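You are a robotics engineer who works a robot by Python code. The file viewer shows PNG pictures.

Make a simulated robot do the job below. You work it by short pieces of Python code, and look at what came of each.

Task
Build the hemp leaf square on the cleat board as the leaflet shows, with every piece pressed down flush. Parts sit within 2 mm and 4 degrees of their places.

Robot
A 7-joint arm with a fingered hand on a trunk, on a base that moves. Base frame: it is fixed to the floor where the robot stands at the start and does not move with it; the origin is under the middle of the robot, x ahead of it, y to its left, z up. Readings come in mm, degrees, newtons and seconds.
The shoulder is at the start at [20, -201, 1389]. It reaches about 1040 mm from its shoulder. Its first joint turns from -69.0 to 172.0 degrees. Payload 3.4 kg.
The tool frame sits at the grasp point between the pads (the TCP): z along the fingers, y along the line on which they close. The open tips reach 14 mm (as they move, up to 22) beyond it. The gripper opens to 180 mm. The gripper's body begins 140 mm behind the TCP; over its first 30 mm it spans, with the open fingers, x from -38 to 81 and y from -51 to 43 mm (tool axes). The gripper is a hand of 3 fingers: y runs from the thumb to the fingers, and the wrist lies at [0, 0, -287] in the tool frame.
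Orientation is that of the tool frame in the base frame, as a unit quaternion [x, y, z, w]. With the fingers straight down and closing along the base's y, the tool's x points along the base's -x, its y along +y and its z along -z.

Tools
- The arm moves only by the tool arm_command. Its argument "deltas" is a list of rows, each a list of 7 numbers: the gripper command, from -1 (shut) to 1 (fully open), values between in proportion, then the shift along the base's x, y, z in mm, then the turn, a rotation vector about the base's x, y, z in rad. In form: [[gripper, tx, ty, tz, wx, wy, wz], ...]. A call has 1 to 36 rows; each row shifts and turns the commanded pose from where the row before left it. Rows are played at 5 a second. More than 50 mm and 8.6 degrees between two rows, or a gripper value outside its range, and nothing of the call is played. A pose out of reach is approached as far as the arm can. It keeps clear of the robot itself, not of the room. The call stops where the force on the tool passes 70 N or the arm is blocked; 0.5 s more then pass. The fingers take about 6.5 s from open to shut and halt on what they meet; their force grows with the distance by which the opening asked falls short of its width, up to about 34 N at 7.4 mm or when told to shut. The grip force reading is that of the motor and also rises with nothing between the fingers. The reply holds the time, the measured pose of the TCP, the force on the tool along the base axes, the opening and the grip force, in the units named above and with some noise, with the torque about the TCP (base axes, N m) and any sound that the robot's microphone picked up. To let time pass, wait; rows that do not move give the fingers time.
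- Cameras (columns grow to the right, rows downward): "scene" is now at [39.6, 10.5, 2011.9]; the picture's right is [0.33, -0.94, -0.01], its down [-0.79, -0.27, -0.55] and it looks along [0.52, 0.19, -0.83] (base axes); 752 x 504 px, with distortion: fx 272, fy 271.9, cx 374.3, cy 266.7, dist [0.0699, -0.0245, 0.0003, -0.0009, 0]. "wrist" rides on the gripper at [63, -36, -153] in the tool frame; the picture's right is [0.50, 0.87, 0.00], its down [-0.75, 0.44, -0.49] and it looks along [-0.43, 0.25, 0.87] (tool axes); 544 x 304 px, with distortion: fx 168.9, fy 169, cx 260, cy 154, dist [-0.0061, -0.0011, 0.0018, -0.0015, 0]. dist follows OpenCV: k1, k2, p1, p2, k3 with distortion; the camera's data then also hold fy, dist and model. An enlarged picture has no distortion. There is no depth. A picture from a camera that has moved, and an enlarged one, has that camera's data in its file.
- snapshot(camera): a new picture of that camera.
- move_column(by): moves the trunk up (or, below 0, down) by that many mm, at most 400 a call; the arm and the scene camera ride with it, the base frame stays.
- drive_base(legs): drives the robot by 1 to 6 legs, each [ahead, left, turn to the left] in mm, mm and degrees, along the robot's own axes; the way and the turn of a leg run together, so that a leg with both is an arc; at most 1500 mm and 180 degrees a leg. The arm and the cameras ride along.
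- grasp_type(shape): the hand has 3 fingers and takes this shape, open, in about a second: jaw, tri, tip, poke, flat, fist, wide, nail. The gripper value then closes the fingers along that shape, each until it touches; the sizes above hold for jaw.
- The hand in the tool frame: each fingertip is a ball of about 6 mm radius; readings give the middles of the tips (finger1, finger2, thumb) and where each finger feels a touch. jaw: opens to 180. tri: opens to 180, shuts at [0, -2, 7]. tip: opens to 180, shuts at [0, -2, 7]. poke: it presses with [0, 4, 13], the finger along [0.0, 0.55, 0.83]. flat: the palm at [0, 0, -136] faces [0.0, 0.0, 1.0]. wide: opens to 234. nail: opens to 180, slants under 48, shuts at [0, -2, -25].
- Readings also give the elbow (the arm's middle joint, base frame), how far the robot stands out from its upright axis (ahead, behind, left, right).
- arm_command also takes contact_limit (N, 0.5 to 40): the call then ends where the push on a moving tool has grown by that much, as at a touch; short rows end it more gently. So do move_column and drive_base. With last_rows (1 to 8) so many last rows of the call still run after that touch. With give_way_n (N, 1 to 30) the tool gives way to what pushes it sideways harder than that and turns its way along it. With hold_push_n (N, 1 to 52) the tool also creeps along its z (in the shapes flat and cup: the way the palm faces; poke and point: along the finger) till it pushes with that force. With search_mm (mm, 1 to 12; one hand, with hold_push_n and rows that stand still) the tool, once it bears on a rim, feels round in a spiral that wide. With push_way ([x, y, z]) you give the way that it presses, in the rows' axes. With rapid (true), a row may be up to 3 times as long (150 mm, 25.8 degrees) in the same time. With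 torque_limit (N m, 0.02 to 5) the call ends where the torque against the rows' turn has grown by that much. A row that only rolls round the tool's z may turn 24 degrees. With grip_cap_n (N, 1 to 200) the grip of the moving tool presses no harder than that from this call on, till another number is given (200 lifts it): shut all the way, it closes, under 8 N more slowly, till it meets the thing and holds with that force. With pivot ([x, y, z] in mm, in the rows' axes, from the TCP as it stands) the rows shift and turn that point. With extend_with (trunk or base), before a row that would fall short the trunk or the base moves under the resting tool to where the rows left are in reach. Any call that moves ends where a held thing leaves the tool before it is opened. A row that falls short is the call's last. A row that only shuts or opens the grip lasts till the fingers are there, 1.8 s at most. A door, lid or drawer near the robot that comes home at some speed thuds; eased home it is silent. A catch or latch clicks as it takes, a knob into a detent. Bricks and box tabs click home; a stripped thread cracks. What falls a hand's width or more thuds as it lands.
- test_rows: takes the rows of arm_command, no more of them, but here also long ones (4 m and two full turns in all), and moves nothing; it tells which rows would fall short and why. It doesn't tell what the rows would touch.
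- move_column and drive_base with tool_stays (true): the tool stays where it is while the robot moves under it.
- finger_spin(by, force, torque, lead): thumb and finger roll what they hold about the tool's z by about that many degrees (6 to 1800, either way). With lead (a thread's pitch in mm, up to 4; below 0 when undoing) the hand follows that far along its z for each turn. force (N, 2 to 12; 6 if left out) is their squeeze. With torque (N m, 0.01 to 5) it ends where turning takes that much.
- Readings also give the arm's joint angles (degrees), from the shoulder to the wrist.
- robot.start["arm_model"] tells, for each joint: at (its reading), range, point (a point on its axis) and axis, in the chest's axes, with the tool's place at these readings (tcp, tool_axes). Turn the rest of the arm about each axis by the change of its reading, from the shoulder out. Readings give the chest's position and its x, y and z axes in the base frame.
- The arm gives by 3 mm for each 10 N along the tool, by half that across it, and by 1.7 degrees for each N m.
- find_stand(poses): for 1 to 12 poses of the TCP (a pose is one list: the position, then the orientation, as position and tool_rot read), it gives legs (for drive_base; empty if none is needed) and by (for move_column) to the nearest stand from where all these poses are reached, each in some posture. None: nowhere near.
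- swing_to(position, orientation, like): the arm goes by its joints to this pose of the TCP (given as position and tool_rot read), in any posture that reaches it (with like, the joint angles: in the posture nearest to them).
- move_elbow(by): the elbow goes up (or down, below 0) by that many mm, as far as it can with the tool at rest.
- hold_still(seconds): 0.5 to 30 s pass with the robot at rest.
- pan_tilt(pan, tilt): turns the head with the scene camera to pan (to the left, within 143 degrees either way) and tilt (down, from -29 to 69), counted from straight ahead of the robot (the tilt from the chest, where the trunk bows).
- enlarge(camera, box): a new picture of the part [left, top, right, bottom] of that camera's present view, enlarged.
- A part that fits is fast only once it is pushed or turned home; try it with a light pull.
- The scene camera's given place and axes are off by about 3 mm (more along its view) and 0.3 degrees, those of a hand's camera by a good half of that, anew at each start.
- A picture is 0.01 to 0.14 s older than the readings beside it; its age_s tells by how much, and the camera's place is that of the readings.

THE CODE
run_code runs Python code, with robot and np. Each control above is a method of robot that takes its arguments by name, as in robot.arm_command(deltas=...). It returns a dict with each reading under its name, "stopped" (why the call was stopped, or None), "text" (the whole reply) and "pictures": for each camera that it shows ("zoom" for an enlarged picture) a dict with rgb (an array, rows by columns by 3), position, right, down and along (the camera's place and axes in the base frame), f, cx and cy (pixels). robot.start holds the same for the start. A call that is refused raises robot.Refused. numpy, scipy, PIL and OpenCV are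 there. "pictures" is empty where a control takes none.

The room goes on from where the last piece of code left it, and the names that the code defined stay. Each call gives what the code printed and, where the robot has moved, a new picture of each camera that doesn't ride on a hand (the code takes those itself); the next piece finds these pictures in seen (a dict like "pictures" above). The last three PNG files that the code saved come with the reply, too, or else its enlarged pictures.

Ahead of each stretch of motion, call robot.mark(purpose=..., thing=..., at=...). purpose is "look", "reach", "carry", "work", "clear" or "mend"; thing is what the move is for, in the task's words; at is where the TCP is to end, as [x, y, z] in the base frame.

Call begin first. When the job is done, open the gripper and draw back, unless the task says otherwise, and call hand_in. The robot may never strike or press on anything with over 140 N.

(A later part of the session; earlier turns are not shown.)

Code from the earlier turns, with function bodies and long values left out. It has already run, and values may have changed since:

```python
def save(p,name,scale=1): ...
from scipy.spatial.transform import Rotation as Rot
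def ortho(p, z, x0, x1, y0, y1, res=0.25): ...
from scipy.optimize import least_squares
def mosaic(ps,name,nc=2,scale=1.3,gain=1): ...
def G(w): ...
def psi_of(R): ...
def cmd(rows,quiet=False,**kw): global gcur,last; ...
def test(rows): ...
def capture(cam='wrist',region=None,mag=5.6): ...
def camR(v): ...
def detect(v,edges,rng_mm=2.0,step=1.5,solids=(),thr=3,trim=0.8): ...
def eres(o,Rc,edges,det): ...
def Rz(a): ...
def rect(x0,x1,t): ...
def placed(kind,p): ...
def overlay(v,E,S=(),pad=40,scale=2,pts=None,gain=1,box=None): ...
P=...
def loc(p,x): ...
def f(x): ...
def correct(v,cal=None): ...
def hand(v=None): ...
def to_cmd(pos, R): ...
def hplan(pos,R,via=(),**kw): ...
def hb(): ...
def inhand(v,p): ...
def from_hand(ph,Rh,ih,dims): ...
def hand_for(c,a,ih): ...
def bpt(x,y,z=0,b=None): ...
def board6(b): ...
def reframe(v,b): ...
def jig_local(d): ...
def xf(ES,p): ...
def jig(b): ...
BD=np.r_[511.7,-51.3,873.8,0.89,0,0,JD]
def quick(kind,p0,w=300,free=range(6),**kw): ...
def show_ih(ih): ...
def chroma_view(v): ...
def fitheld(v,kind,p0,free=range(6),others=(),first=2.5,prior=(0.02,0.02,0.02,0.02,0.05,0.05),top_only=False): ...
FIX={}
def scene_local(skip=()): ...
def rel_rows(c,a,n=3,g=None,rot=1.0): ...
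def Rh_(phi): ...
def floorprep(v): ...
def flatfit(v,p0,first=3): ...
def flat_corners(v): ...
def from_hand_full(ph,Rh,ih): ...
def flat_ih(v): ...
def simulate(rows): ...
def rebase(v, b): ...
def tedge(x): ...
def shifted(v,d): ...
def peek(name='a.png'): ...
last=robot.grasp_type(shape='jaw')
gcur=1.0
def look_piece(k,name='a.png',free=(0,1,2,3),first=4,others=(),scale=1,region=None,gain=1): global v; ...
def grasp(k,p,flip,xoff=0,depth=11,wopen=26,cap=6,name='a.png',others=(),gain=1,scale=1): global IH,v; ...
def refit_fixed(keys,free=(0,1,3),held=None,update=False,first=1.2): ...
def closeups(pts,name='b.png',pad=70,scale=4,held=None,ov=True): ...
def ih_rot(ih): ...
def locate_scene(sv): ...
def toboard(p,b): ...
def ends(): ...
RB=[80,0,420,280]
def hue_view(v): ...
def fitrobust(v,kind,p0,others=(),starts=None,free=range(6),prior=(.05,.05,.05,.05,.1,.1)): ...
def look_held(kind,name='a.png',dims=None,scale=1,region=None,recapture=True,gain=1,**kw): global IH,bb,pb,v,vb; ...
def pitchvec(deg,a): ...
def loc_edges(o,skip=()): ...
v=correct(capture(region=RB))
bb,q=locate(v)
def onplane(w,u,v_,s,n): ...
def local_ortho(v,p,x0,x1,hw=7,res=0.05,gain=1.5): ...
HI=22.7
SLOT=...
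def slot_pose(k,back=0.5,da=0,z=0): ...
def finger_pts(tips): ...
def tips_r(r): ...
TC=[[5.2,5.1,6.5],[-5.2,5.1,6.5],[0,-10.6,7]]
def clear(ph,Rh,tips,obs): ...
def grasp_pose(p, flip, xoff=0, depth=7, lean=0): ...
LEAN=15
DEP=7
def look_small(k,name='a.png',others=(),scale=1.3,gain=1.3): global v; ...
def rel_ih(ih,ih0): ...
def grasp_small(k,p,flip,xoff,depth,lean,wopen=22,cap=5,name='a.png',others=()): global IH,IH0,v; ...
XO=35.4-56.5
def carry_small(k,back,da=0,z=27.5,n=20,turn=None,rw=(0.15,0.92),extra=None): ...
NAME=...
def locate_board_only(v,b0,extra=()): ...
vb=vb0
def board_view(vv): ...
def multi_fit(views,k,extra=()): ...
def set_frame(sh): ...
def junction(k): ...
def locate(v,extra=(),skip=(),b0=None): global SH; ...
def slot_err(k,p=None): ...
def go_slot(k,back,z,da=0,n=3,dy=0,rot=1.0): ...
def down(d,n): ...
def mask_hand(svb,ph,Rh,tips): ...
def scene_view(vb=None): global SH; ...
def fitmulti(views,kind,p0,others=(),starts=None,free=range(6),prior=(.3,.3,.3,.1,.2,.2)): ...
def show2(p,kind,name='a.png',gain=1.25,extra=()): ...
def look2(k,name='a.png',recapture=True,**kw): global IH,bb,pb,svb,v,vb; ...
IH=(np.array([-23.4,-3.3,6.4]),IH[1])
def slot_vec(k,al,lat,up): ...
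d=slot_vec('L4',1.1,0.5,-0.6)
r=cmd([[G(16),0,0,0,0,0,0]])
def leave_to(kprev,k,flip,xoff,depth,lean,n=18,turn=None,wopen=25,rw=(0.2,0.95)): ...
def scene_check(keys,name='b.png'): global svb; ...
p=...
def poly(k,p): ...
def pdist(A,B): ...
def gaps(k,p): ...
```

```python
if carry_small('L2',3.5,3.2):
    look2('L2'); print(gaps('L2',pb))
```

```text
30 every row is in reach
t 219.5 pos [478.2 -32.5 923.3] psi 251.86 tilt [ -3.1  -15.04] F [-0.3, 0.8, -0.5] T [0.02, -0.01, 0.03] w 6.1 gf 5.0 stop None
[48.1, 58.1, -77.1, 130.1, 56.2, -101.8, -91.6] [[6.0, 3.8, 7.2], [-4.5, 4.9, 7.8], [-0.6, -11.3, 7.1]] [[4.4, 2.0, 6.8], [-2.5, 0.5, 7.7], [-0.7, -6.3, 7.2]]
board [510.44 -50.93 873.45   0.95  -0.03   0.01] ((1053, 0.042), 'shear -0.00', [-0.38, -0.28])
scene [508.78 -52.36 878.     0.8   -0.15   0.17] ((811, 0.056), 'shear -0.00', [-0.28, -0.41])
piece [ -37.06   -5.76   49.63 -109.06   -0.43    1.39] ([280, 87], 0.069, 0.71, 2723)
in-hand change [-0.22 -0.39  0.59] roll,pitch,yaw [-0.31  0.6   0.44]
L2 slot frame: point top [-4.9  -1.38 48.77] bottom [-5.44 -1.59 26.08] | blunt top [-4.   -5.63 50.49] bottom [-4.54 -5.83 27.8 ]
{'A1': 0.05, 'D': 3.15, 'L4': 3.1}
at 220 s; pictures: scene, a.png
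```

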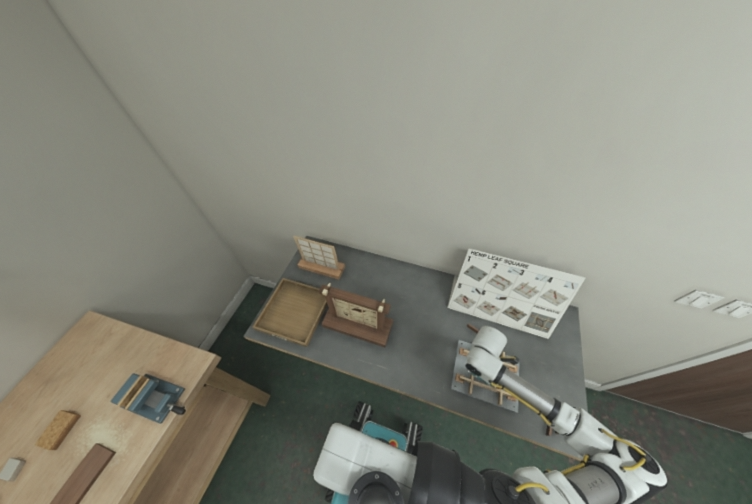

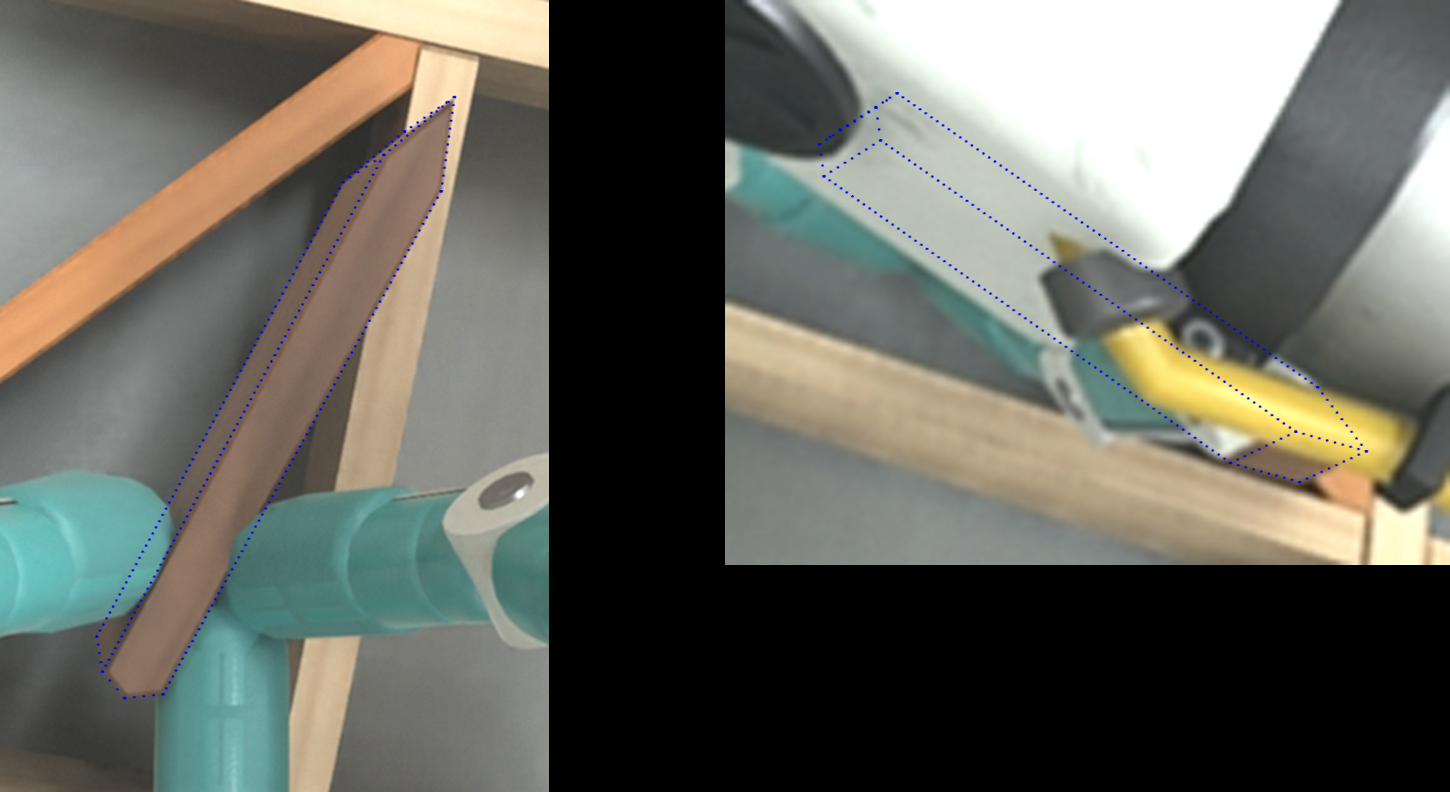

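```python
def gam(im,g=0.6): return (255*(im/255.)**g).astype(np.uint8)
def look1(k,name='a.png',recapture=True,extra=(),pad=70,**kw):
    global IH,v,vb,pb,bb
    dims=P[k][6:]
    if recapture:
        v=correct(capture(region=RB)); p0=from_hand(*hand(v),IH,dims)
        bb,q=locate(v,placed(k[0],p0)[1]); print('board',bb,q); vb=reframe(v,bb)
    ih=IH
    pb,q=fitmulti([vb],k[0],from_hand(*hand(vb),IH,dims),others=scene_local()[1],**kw); print('piece',pb[:6],q)
    IH=inhand(vb,pb); rel_ih(IH,ih); slot_err(k)
    pl=pb.copy(); pl[:3]=loc(pb,[0,0,-min(HI,max(0,pb[2]-23))])[0]; print('gaps at rim',gaps(k,pl))
    E,S=placed(k[0],pb); S=S+scene_local()[1]; box=E.reshape(-1,3)
    for j in extra: E=np.concatenate([E,placed(j[0],FIX[j])[0][:6]])
    w=dict(vb); w['rgb']=gam(vb['rgb'],0.75)
    sc=1.6 if k[0]=='L' else 2.2
    mosaic([overlay(w,E,S,scale=sc,box=box,pad=pad),overlay(w,E[:0],S,scale=sc,box=box,pad=pad)],name,2,1)
look1('L2',recapture=False,extra=['L4'])
```

```text
piece [ -37.09   -5.8    49.62 -109.07   -0.37    1.7 ] ([282], 0.043, 0.85, 2706)
in-hand change [0.03 0.01 0.03] roll,pitch,yaw [ 0.06  0.3  -0.01]
L2 slot frame: point top [-4.86 -1.4  48.57] bottom [-5.53 -1.59 25.88] | blunt top [-3.95 -5.63 50.67] bottom [-4.62 -5.81 27.98]
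gaps at rim {'A1': 0.1, 'D': 3.58, 'L4': 3.15}
at 220 s; pictures: a.png
```

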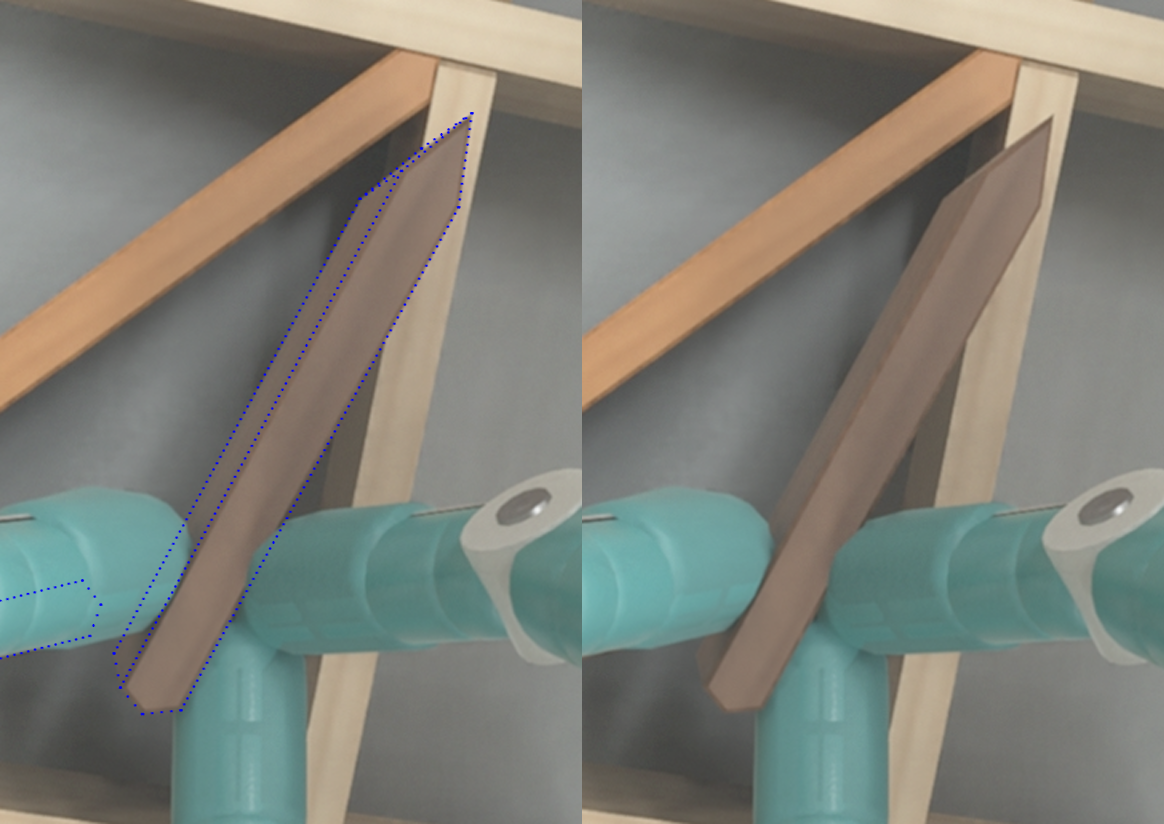

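```python
rows=go_slot('L2',3.7,25.5,da=3.1,dy=0.45,rot=0.7)+down(13,6)
cmd(rows,contact_limit=2); print(last.get('touch'))
look1('L2',extra=['L4'])
```

```text
shift [ 1.38 -1.95 -1.93] turn [-1.21  0.13 -0.23]
t 221.9 pos [479.6 -35.2 908.5] psi 251.62 tilt [ -2.95 -16.57] F [-0.6, 0.1, -0.2] T [0.01, 0.02, 0.0] w 6.1 gf 5.2 stop None
[[4.0, 2.2, 7.1], [-3.2, 1.1, 7.0], [0.0, -6.7, 7.0]]
board [512.38 -51.55 874.38   0.92  -0.05  -0.13] ((1087, 0.041), 'shear 0.01', [-0.38, -0.34])
piece [ -34.83   -9.05   39.9  -109.14   -0.39    0.63] ([243], 0.046, 0.86, 2107)
in-hand change [ 2.28 -0.81 -4.48] roll,pitch,yaw [-0.57  0.38 -0.06]
L2 slot frame: point top [-2.72  1.88 39.51] bottom [-2.96  1.72 16.81] | blunt top [-1.84 -2.26 40.28] bottom [-2.07 -2.43 17.58]
gaps at rim {'A1': 2.2, 'D': -0.52, 'L4': 0.36}
at 222 s; pictures: scene, a.png
```

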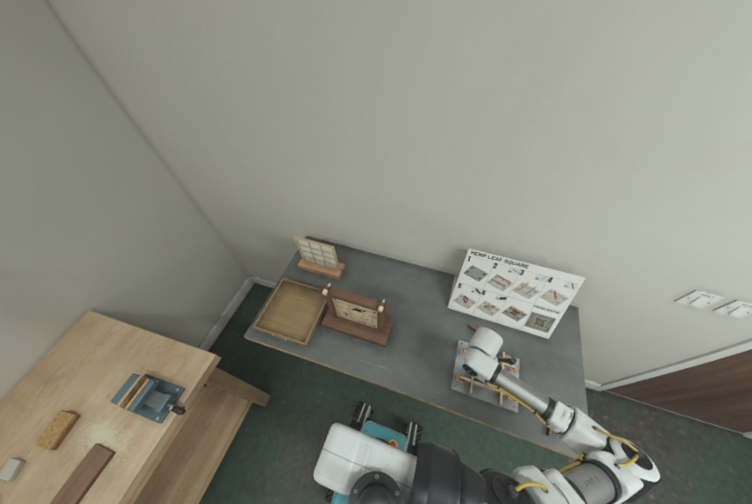

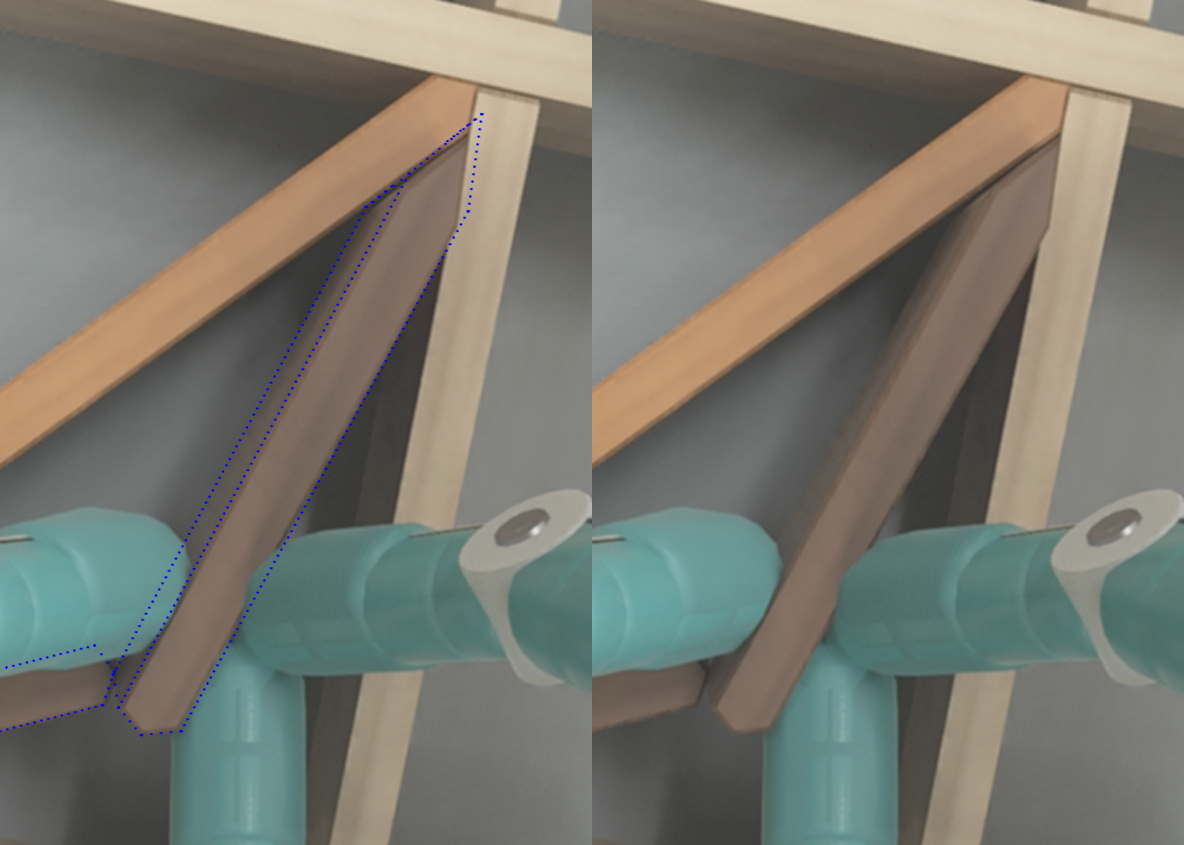

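```python
def fitmulti(views,kind,p0,others=(),starts=None,free=range(6),sig=(.6,.6,.5,.8,1.2,1.0)):
    vhs=[hue_view(x) for x in views]; best=None; free=list(free); sg=np.r_[sig,np.full(6,2.)][free]; p0=np.array(p0,float)
    if starts is None: starts=[(0,0,0,0),(0,0,1.5,0),(0,0,-1.5,0),(0,0.8,0,0),(0,-0.8,0,0),(.8,0,0,0),(-.8,0,0,0)]
    for dx,dy,pit,rol in starts:
        p=p0.copy(); p[:3]=loc(p,[dx,dy,0])[0]; p[5]+=pit; p[4]+=rol
        for rg in (0.7,0.55,0.45,0.4):
            E,S=placed(kind,p); ds=[detect(x,E,rg,solids=S+list(others),step=0.8,trim=0.5,thr=1.5) for x in vhs]; d=np.vstack(ds)
            if len(d)<10: break
            ln=np.linalg.norm(E[:,1]-E[:,0],axis=1)[d[:,0].astype(int)]; wt=np.where(ln<12,1.8,1.0)*np.concatenate([np.full(len(x),1.0 if w_['cam']=='wrist' else 0.6) for x,w_ in zip(ds,views)])
            def raw(x):
                q=p.copy(); q[free]=x; E_=placed(kind,q)[0]
                return np.concatenate([eres(w_['position'],camR(w_),E_,x_) for x_,w_ in zip(ds,views) if len(x_)])
            def f(x):
                r=raw(x); return np.r_[np.sign(r)*np.sqrt(np.log1p((r/0.2)**2))*wt*0.45,(x-p0[free])/sg]
            s=least_squares(f,p[free]); p[free]=s.x
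        else:
            r=abs(raw(s.x)); sc=(np.exp(-(r/0.2)**2)*wt**2*np.minimum(d[:,3],8)).sum()-15*(((s.x-p0[free])/sg)**2).sum()
            if best is None or sc>best[0]: best=(sc,p,([len(x) for x in ds],round(float(np.median(r)),3),round(float((r<0.2).mean()),2),round(float(sc))))
    return best[1],best[2]
IH=(IH[0]-[2.28,-0.81,-4.48],IH[1]@Rot.from_rotvec(np.radians([0.57,-0.38-0.3,0.06])).as_matrix())
look1('L2',recapture=False,extra=['L4'])
```

```text
piece [ -35.11   -8.17   35.26 -109.06   -0.28    0.77] ([281], 0.059, 0.83, 2085)
in-hand change [ 0.22 -0.09 -0.29] roll,pitch,yaw [-0.47  0.82  0.02]
L2 slot frame: point top [-3.43  1.34 34.79] bottom [-3.73  1.21 12.09] | blunt top [-2.53 -2.9  35.74] bottom [-2.83 -3.03 13.04]
gaps at rim {'A1': 2.0, 'D': 0.2, 'L4': 0.78}
at 222 s; pictures: a.png
```

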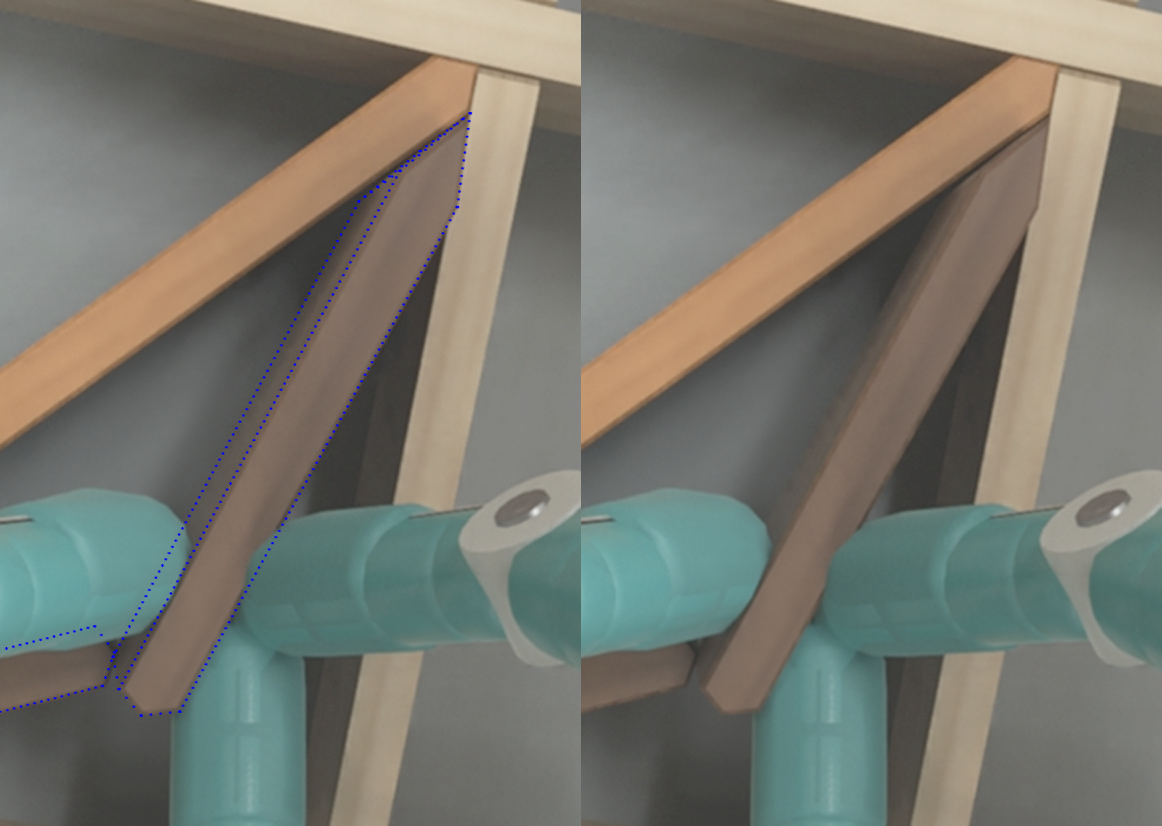

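```python
def path_rows(k,wps):
    ph,Rh=hand(vb); Rb=Rz(BD[3]); rows=[]
    for back,da,z,dy,n in wps:
        p=slot_pose(k,back,da,z); tp,tR=hand_for(loc(p,[0,dy,0])[0],p[3],IH)
        d=Rb@(tp-ph); w=Rb@Rot.from_matrix(tR@Rh.T).as_rotvec(); print('shift',d,'turn',np.degrees(w))
        rows+=[[gcur,*(d/n),*(w/n)]]*n; ph,Rh=tp,tR
    return rows
robot.mark(purpose='work',thing=NAME['L2'],at=[480,-39,898])
cmd(path_rows('L2',[(1.2,2.2,8,0.2,3),(0.3,-0.2,2.2,0,5)]),contact_limit=2.5); print(last['fingertips'],last.get('touch'))
look1('L2',extra=['L4'])
```

```text
shift [-0.68 -1.97 -4.91] turn [-0.82 -0.02 -1.23]
shift [ 1.92 -1.51 -5.8 ] turn [-0.   0.  -2.4]
t 224.0 pos [480.9 -38.5 897.7] psi 248.16 tilt [ -4.61 -16.96] F [-0.4, 0.5, -0.4] T [-0.01, 0.01, -0.02] w 6.1 gf 4.8 stop None
[[6.0, 3.8, 7.2], [-4.5, 4.9, 7.8], [-0.6, -11.3, 7.1]] [[4.3, 1.9, 7.0], [-4.0, 0.7, 7.0], [-0.2, -6.7, 7.1]]
board [512.95 -50.76 874.22   0.8   -0.02  -0.19] ((1105, 0.041), 'shear 0.00', [-0.37, -0.3])
piece [ -35.33  -10.97   25.16 -112.64   -0.62    0.39] ([282], 0.069, 0.82, 2009)
in-hand change [-0.06 -0.14 -0.1 ] roll,pitch,yaw [-0.09  0.41  0.05]
L2 slot frame: point top [-0.68  0.01 24.92] bottom [-0.84 -0.24  2.22] | blunt top [ 0.07  0.18 25.4 ] bottom [-0.08 -0.06  2.7 ]
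gaps at rim {'A1': 0.25, 'B1': 5.6, 'D': 0.26, 'L4': 0.48}
at 224 s; pictures: scene, a.png
```

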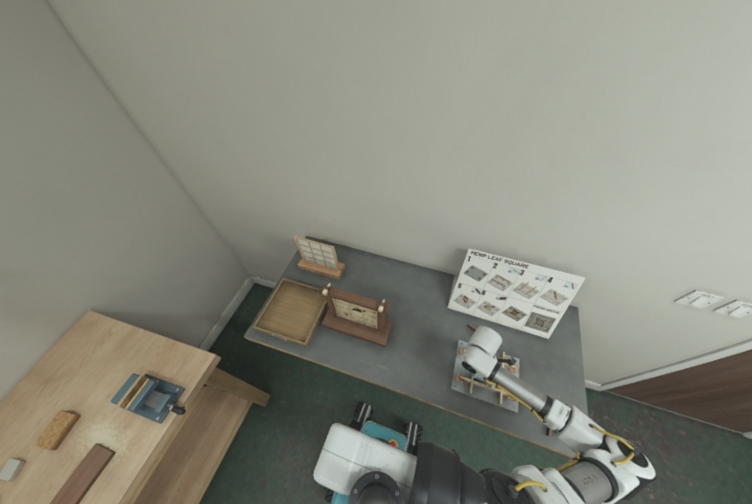

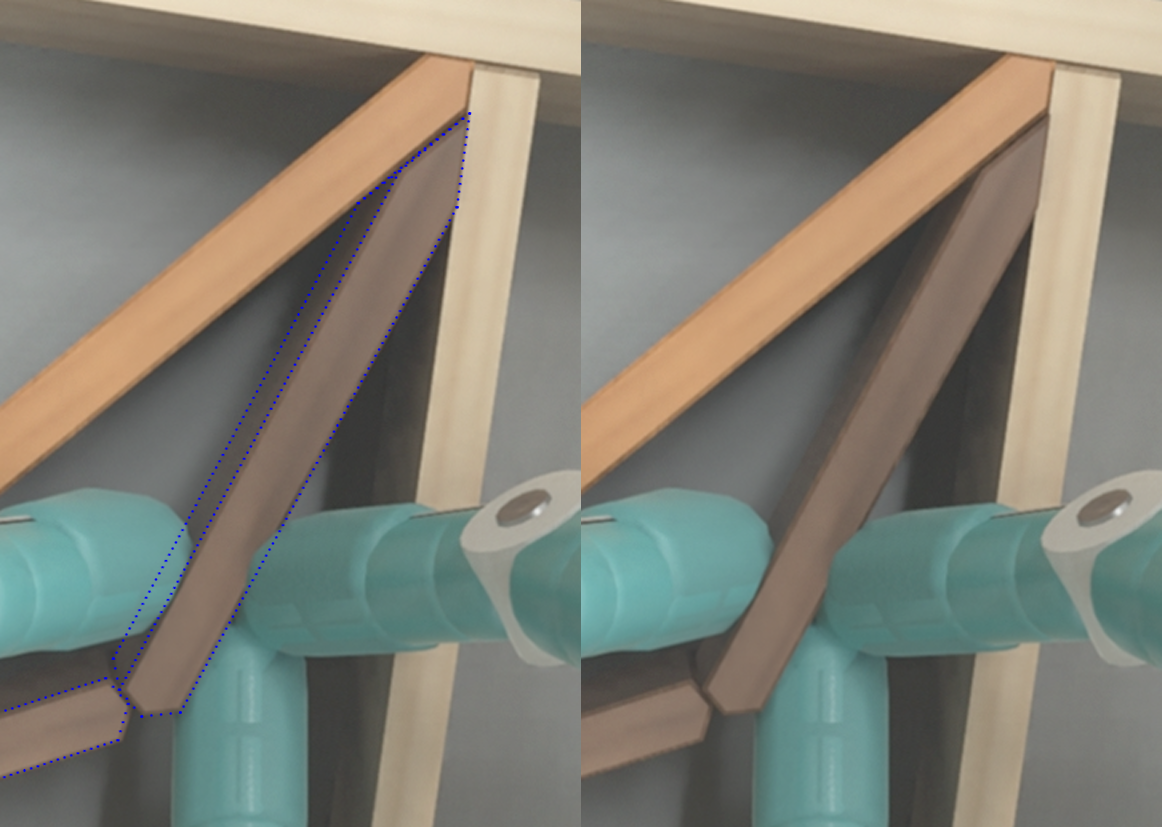

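```python
d=slot_vec('L2',0.8,0.3,-1.0)
cmd([[-1,*(d/2),0,0,0]]*2,contact_limit=2.5)
robot.mark(purpose='clear',thing=NAME['L2'],at=[483,-33,930])
r=cmd([[G(16),0,0,0,0,0,0]]); print(r['fingertips'],r.get('touch'))
LOOSE=dict(sig=(1.5,1.5,1.5,2,2,2),starts=[(0,0,0,0),(0,1,0,0),(0,-1,0,0),(1,0,0,0),(-1,0,0,0)])
look1('L2',extra=['L4'],**LOOSE)
```

```text
t 224.6 pos [481.6 -39.2 897.5] psi 248.16 tilt [ -4.61 -16.96] F [0.0, 0.2, 0.0] T [0.02, 0.02, 0.0] w 6.1 gf 5.2 stop None
t 226.0 pos [481.9 -39.5 897.6] psi 248.16 tilt [ -4.61 -16.96] F [1.0, -0.4, 0.9] T [0.02, 0.03, 0.0] w 15.1 gf 0.1 stop None
[[9.8, 5.4, 6.2], [-9.9, 6.7, 7.2], [0.1, -14.1, 6.5]] [[16.8, 15.6, 6.8], [-31.4, 18.5, -10.7], None]
board [510.13 -50.95 874.31   0.95  -0.12  -0.  ] ((1010, 0.041), 'shear 0.11', [0.79, -0.61])
piece [ -34.45  -12.73   25.97 -113.39   -0.36    0.15] ([241], 0.05, 0.95, 1755)
in-hand change [ 0.95 -0.19 -1.6 ] roll,pitch,yaw [ 0.17 -0.37 -0.66]
L2 slot frame: point top [ 0.51  0.99 25.88] bottom [0.45 0.85 3.18] | blunt top [ 1.33  2.13 26.07] bottom [1.27 1.98 3.37]
gaps at rim {'A1': 0.7, 'B1': 4.11, 'D': -1.24, 'L4': 0.94}
at 226 s; pictures: scene, a.png
```

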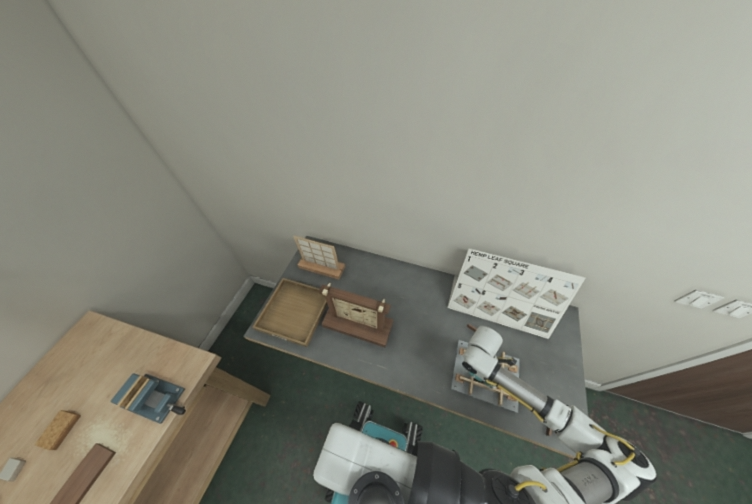

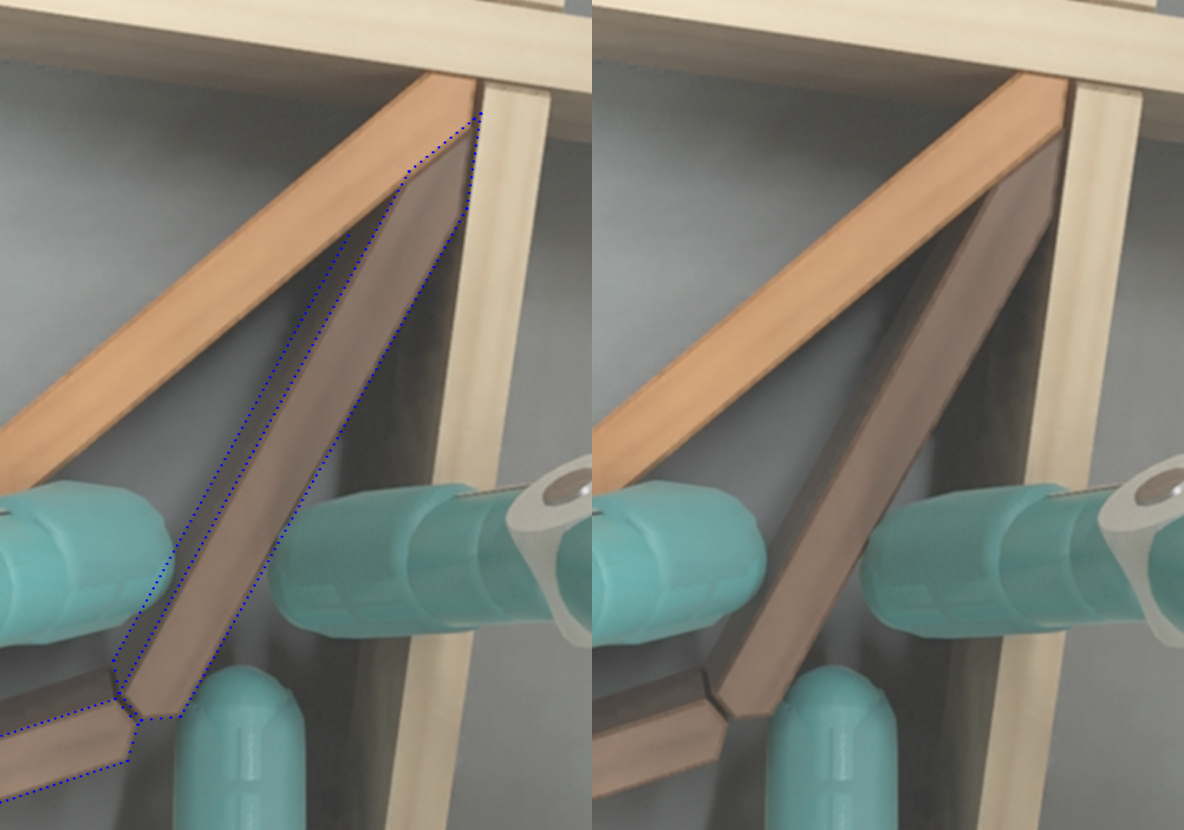

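```python
FIX['L2']=slot_pose('L2',0.3,-1)
if leave_to('S1','L3',True,XO,DEP,LEAN,wopen=21):
    p=look_small('L3',others=placed('S',P['S2'])[1]); scene_check(['L4','L2'])
    pS2,q=fitrobust(v,'S',np.r_[P['S2'][:3]+p[:3]-P['L3'][:3],P['S2'][3:]],free=(0,1,3)); print('S2',pS2[:4],q)
    gp,gR=grasp_pose(p,True,XO,DEP,LEAN); print('clearance to S2',clear(gp,gR,last['fingertips'],[pS2]),'to L3',clear(gp,gR,last['fingertips'],[p]))
```

```text
19 every row is in reach
t 230.2 pos [ 407.4 -300.3  913.2] psi 176.80 tilt [14.86 -1.1 ] F [0.7, 0.4, -0.7] T [-0.03, 0.02, 0.01] w 19.6 gf 0.2 stop None
[35.1, 105.4, -85.4, 124.3, 53.0, -31.3, -45.0] [69.6, -320.5, 1452.9]
L3 [ 429.39 -304.65  884.25   -2.97] -> [ 428.91 -304.36  884.68   -3.04    0.      0.  ] (339, 0.043, 0.92, 2998)
hand [ 407.76 -300.96  913.18] psi 176.81 tilt [14.73 -1.2 ]
dims [71.19  7.09 21.84  9.14  2.49  1.51]
scene [508.54 -52.78 877.86   0.81  -0.21   0.19] ((1491, 0.052), 'shear 0.15', [0.1, -0.23])
L4 slot frame: point top [-0.86  0.15 22.7 ] bottom [-0.86  0.15  0.  ] | blunt top [-0.01 -1.5  22.7 ] bottom [-0.01 -1.5   0.  ]
([265], 0.16, 0.57, 429)
L2 slot frame: point top [-1.12 -0.05 22.7 ] bottom [-1.12 -0.05  0.  ] | blunt top [-0.27  1.93 22.7 ] bottom [-0.27  1.93  0.  ]
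([274], 0.303, 0.38, 318)
S2 [ 395.71 -275.11  884.68   -9.11] (144, 0.107, 0.76, 868)
clearance to S2 [ 1.5  6.2 29.4] to L3 [2.3 3.  3.7]
at 230 s; pictures: scene, a.png, b.png
```

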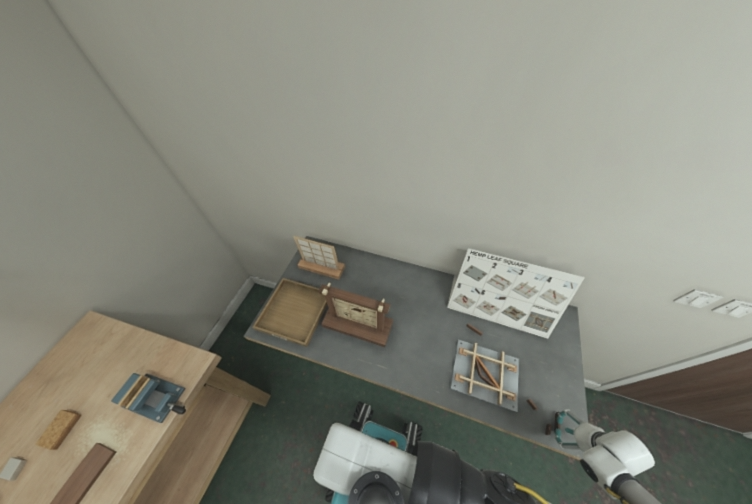

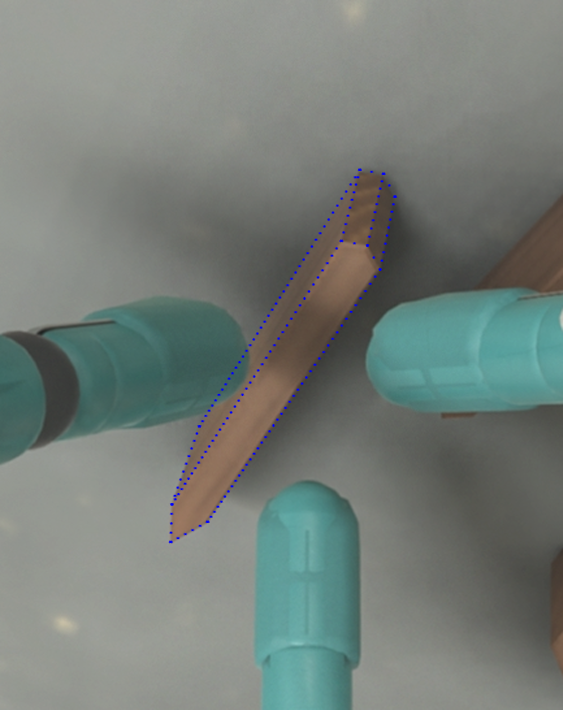

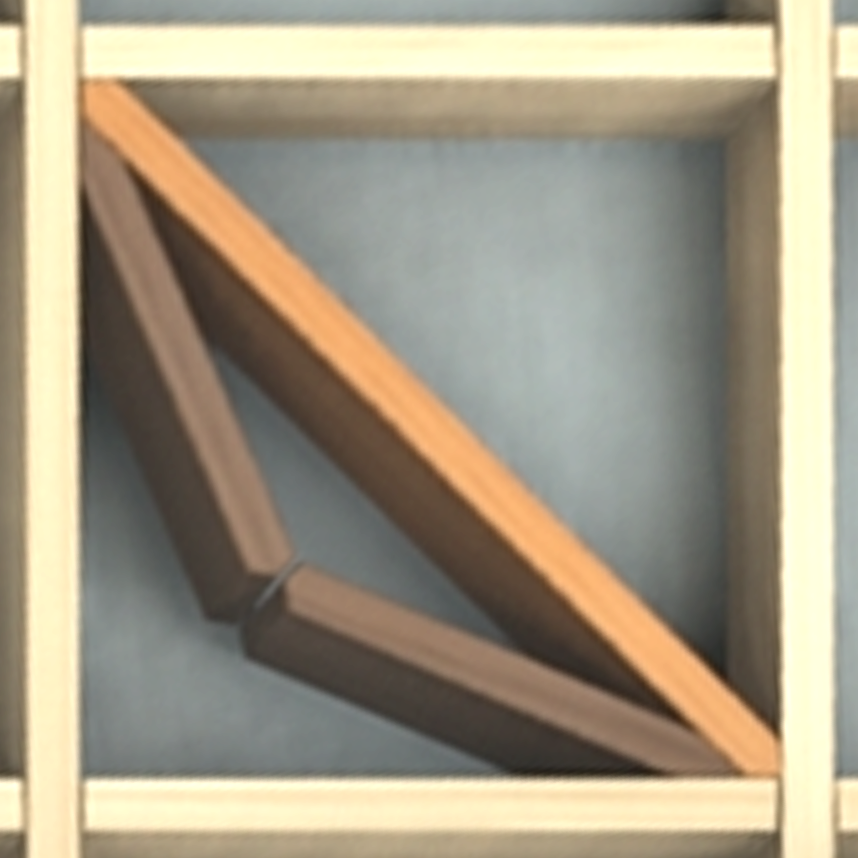

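```python
ok=grasp_small('L3',p,True,XO,DEP,LEAN,wopen=21,others=placed('S',pS2)[1])
ps=slot_pose('L3',5,0,27.5); tp,tR=hand_for(bpt(*ps[:3]),BD[3]+ps[3],IH); ph,Rh=hand(); print(psi_of(Rh),psi_of(tR))
def trap(t,a=0.2):
    t=np.clip(t,0,1); return np.where(t<a,t*t/(2*a*(1-a)),np.where(t>1-a,1-(1-t)**2/(2*a*(1-a)),(t-a/2)/(1-a)))
rows=hplan(tp,tR,via=[ph+[0,0,70],ph+[0,0,100],tp+[0,0,30]],n=36,rw=(0.12,0.98),vmax=30,wmax=8.3); test(rows)
print(max(np.degrees(np.linalg.norm(r_[4:])) for r_ in rows))
for p_,R_ in simulate(rows)[2:12]: print(p_+R_@(IH[0]+IH[1]@[35,0,-23]),psi_of(R_))
```

```text
t 232.0 pos [ 404.6 -298.   885.1] psi 176.84 tilt [14.54 -0.51] F [-0.2, 0.7, 0.0] T [0.02, -0.01, -0.01] w 19.6 gf 0.0 stop None
grip point error (along, across, up) [ 0.08 -0.74 -0.98] (354, 0.056, 0.95, 3029)
t 233.8 pos [ 404.8 -299.5  883.2] psi 176.84 tilt [14.54 -0.51] F [0.1, -0.4, 0.2] T [0.01, 0.01, 0.01] w 7.2 gf 4.7 stop None
[[6.2, 4.7, 6.1], [-5.4, 4.4, 5.6], [-0.5, -9.7, 7.0]] [[5.4, 1.6, 5.9], [-3.5, 2.2, 7.2], [0.3, -5.5, 6.9]]
[ 427.86 -306.29  884.09   -3.56    4.04    0.39] (280, 0.05, 0.97, 2715)
in-hand change [-0.8   0.06 -0.2 ] roll,pitch,yaw [ 3.82  0.06 -0.25]
tips in piece [[-28.1, 7.4, -8.7], [-17.0, 7.3, -5.2], [-21.3, -6.9, -6.8]]
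176.6452587498216 24.784842041023847
every row is in reach
fingertips at the last pose, as now bent (base frame): [[535.0, -78.0, 915.0], [525.0, -83.0, 918.0], [523.0, -67.0, 917.0]]
7.406787470192896
[ 462.74 -306.82  866.33] 176.6452587498216
[ 462.76 -306.79  870.23] 176.6452587498216
[ 462.78 -306.92  874.94] 176.42589960960618
[ 462.79 -307.79  880.29] 175.33569187077532
[ 462.77 -309.29  886.09] 173.3876049860558
[ 462.75 -311.18  892.18] 170.64457726939906
[ 462.71 -313.21  898.36] 167.16987752480162
[ 462.67 -315.08  904.47] 163.02709682238662
[ 462.63 -316.44  910.32] 158.28010604725569
[ 462.61 -316.95  915.78] 152.99296478448585
at 234 s; pictures: scene, a.png
```

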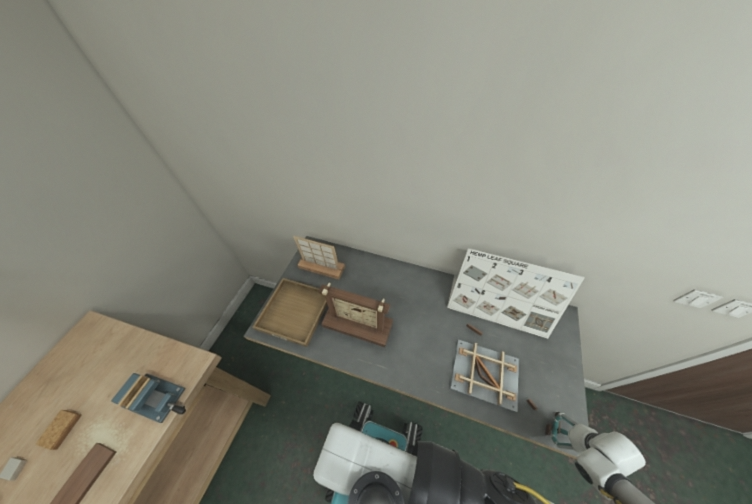

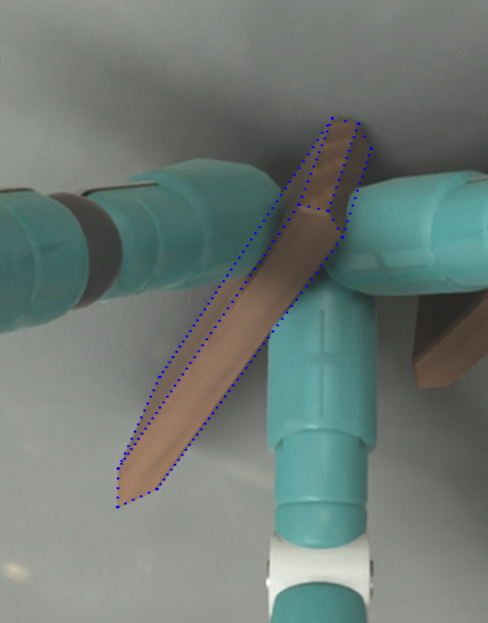

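```python
robot.mark(purpose='carry',thing=NAME['L3'],at=[float(x) for x in tp-[0,0,26]])
r=cmd(rows); print(r['joint angles'],r['fingertips'],r.get('touch'))
AFTER=dict(sig=(1,1,.6,1.5,2.5,2),starts=[(0,0,0,0),(0,0,1.5,0),(0,0,-1.5,0),(0,0.8,0,0),(0,-0.8,0,0),(.8,0,0,0),(-.8,0,0,0),(0,0,0,2),(0,0,0,-2)])
if r['stopped'] is None: look1('L3',extra=['L4','L2'],pad=160,**AFTER)
```

```text
t 241.4 pos [529.  -75.8 923.8] psi 25.25 tilt [-15.31  -2.77] F [-0.4, 0.0, -0.6] T [0.02, 0.0, -0.01] w 6.7 gf 4.8 stop None
[52.7, 58.1, -69.7, 108.8, 77.5, -97.2, 113.7] [[6.2, 4.7, 6.1], [-5.7, 4.2, 6.9], [-0.3, -10.9, 7.9]] [[5.9, 1.3, 6.0], [-4.1, 0.3, 7.3], [-0.1, -6.8, 6.9]]
board [510.87 -50.47 873.62   0.9   -0.02   0.15] ((942, 0.054), 'shear 0.06', [0.47, -0.16])
piece [  -6.    -32.01   50.87 -156.15    0.85    0.78] ([278], 0.085, 0.82, 1771)
in-hand change [-0.23 -0.55 -0.2 ] roll,pitch,yaw [0.87 0.82 0.87]
L3 slot frame: point top [-6.57 -0.45 50.39] bottom [-6.89 -0.12 27.69] | blunt top [-5.76 -2.07 51.35] bottom [-6.08 -1.74 28.66]
gaps at rim {'B1': 2.75, 'D': 2.31}
at 241 s; pictures: scene, a.png
```

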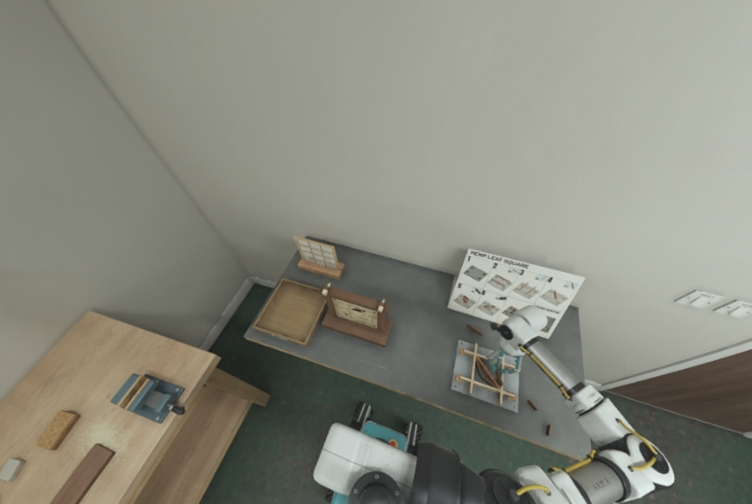

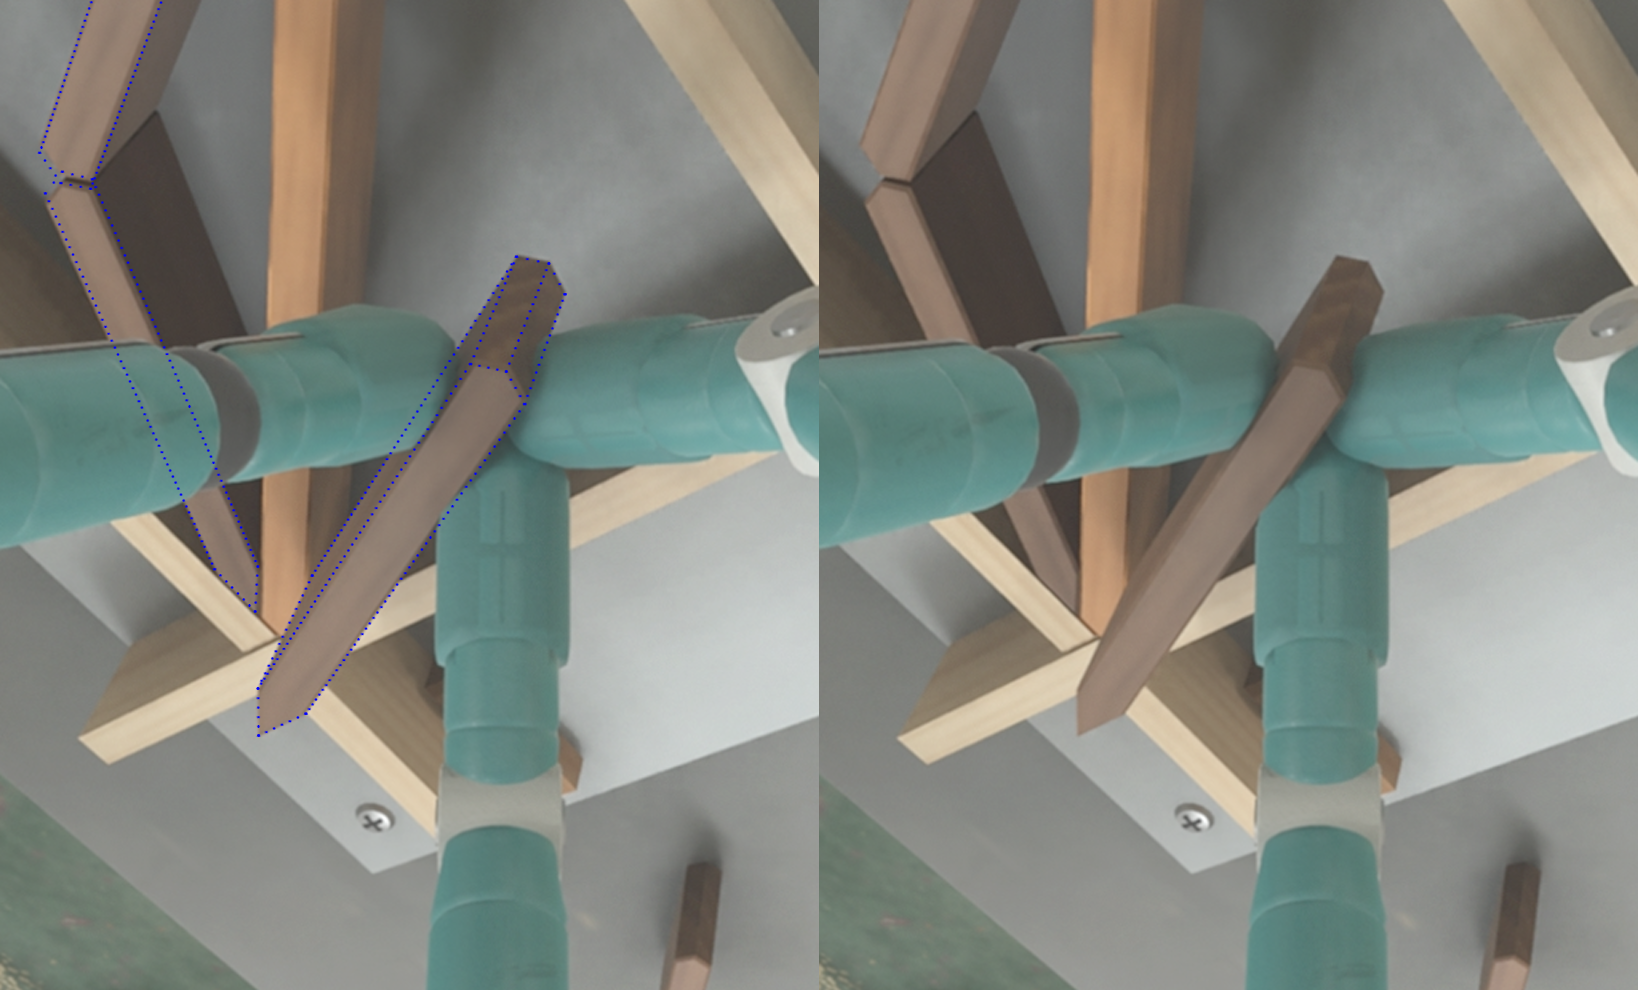

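```python
def refit_infill(keys,views,held=None,free=range(6),sig=(1,1,1,1.5,1.5,1.5)):
    for k in keys:
        oth=scene_local(skip=(k,))[1]+([] if held is None else placed(held[0],pb)[1])
        p,q=fitmulti(views,k[0],FIX[k],others=oth,free=free,sig=sig,starts=[(0,0,0,0),(1,0,0,0),(-1,0,0,0),(0,.8,0,0),(0,-.8,0,0)]); FIX[k]=p; slot_err(k,p); print('   ',q)
svb=scene_view(vb); refit_infill(['L4','L2'],[vb,svb],held='L3')
rows=go_slot('L3',4.5,25.5,rot=0.8)+down(22,8)
cmd(rows,contact_limit=2.5); print(last.get('touch'))
look2('L3')
```

```text
scene [508.57 -52.58 877.97   0.82  -0.17   0.16] ((1242, 0.053), 'shear 0.16', [0.09, -0.27])
L4 slot frame: point top [ 0.3  -0.02 22.68] bottom [ 0.23  0.13 -0.02] | blunt top [ 1.1  -1.3  22.91] bottom [ 1.02 -1.16  0.21]
    ([237, 269], 0.115, 0.58, 2245)
L2 slot frame: point top [ 0.09  0.16 23.14] bottom [ 0.27 -0.02  0.45] | blunt top [ 0.89  1.25 22.59] bottom [ 1.06  1.07 -0.11]
    ([188, 299], 0.234, 0.45, 1657)
shift [-1.38 -2.36 -2.97] turn [ 0.37  0.85 -1.05]
t 244.2 pos [527.2 -80.  897.5] psi 24.56 tilt [-16.29  -2.41] F [0.1, -0.2, 0.0] T [-0.01, 0.0, 0.02] w 6.7 gf 4.9 stop None
[[6.3, 1.1, 6.6], [-4.3, -0.2, 6.6], [-0.5, -7.1, 6.5]]
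board [510.75 -51.48 874.12   0.88  -0.13   0.06] ((1059, 0.047), 'shear 0.04', [0.43, -0.11])
scene [508.55 -52.59 877.96   0.82  -0.17   0.16] ((1257, 0.055), 'shear 0.16', [0.1, -0.26])
piece [  -8.11  -34.4    26.47 -157.12    0.13   -0.03] ([274, 170], 0.112, 0.65, 2123)
in-hand change [ 0.2  -0.11 -0.49] roll,pitch,yaw [-0.05  0.06 -0.09]
L3 slot frame: point top [-3.69  0.36 26.48] bottom [-3.68  0.41  3.78] | blunt top [-2.92 -0.07 26.45] bottom [-2.91 -0.02  3.75]
at 244 s; pictures: scene, a.png
```

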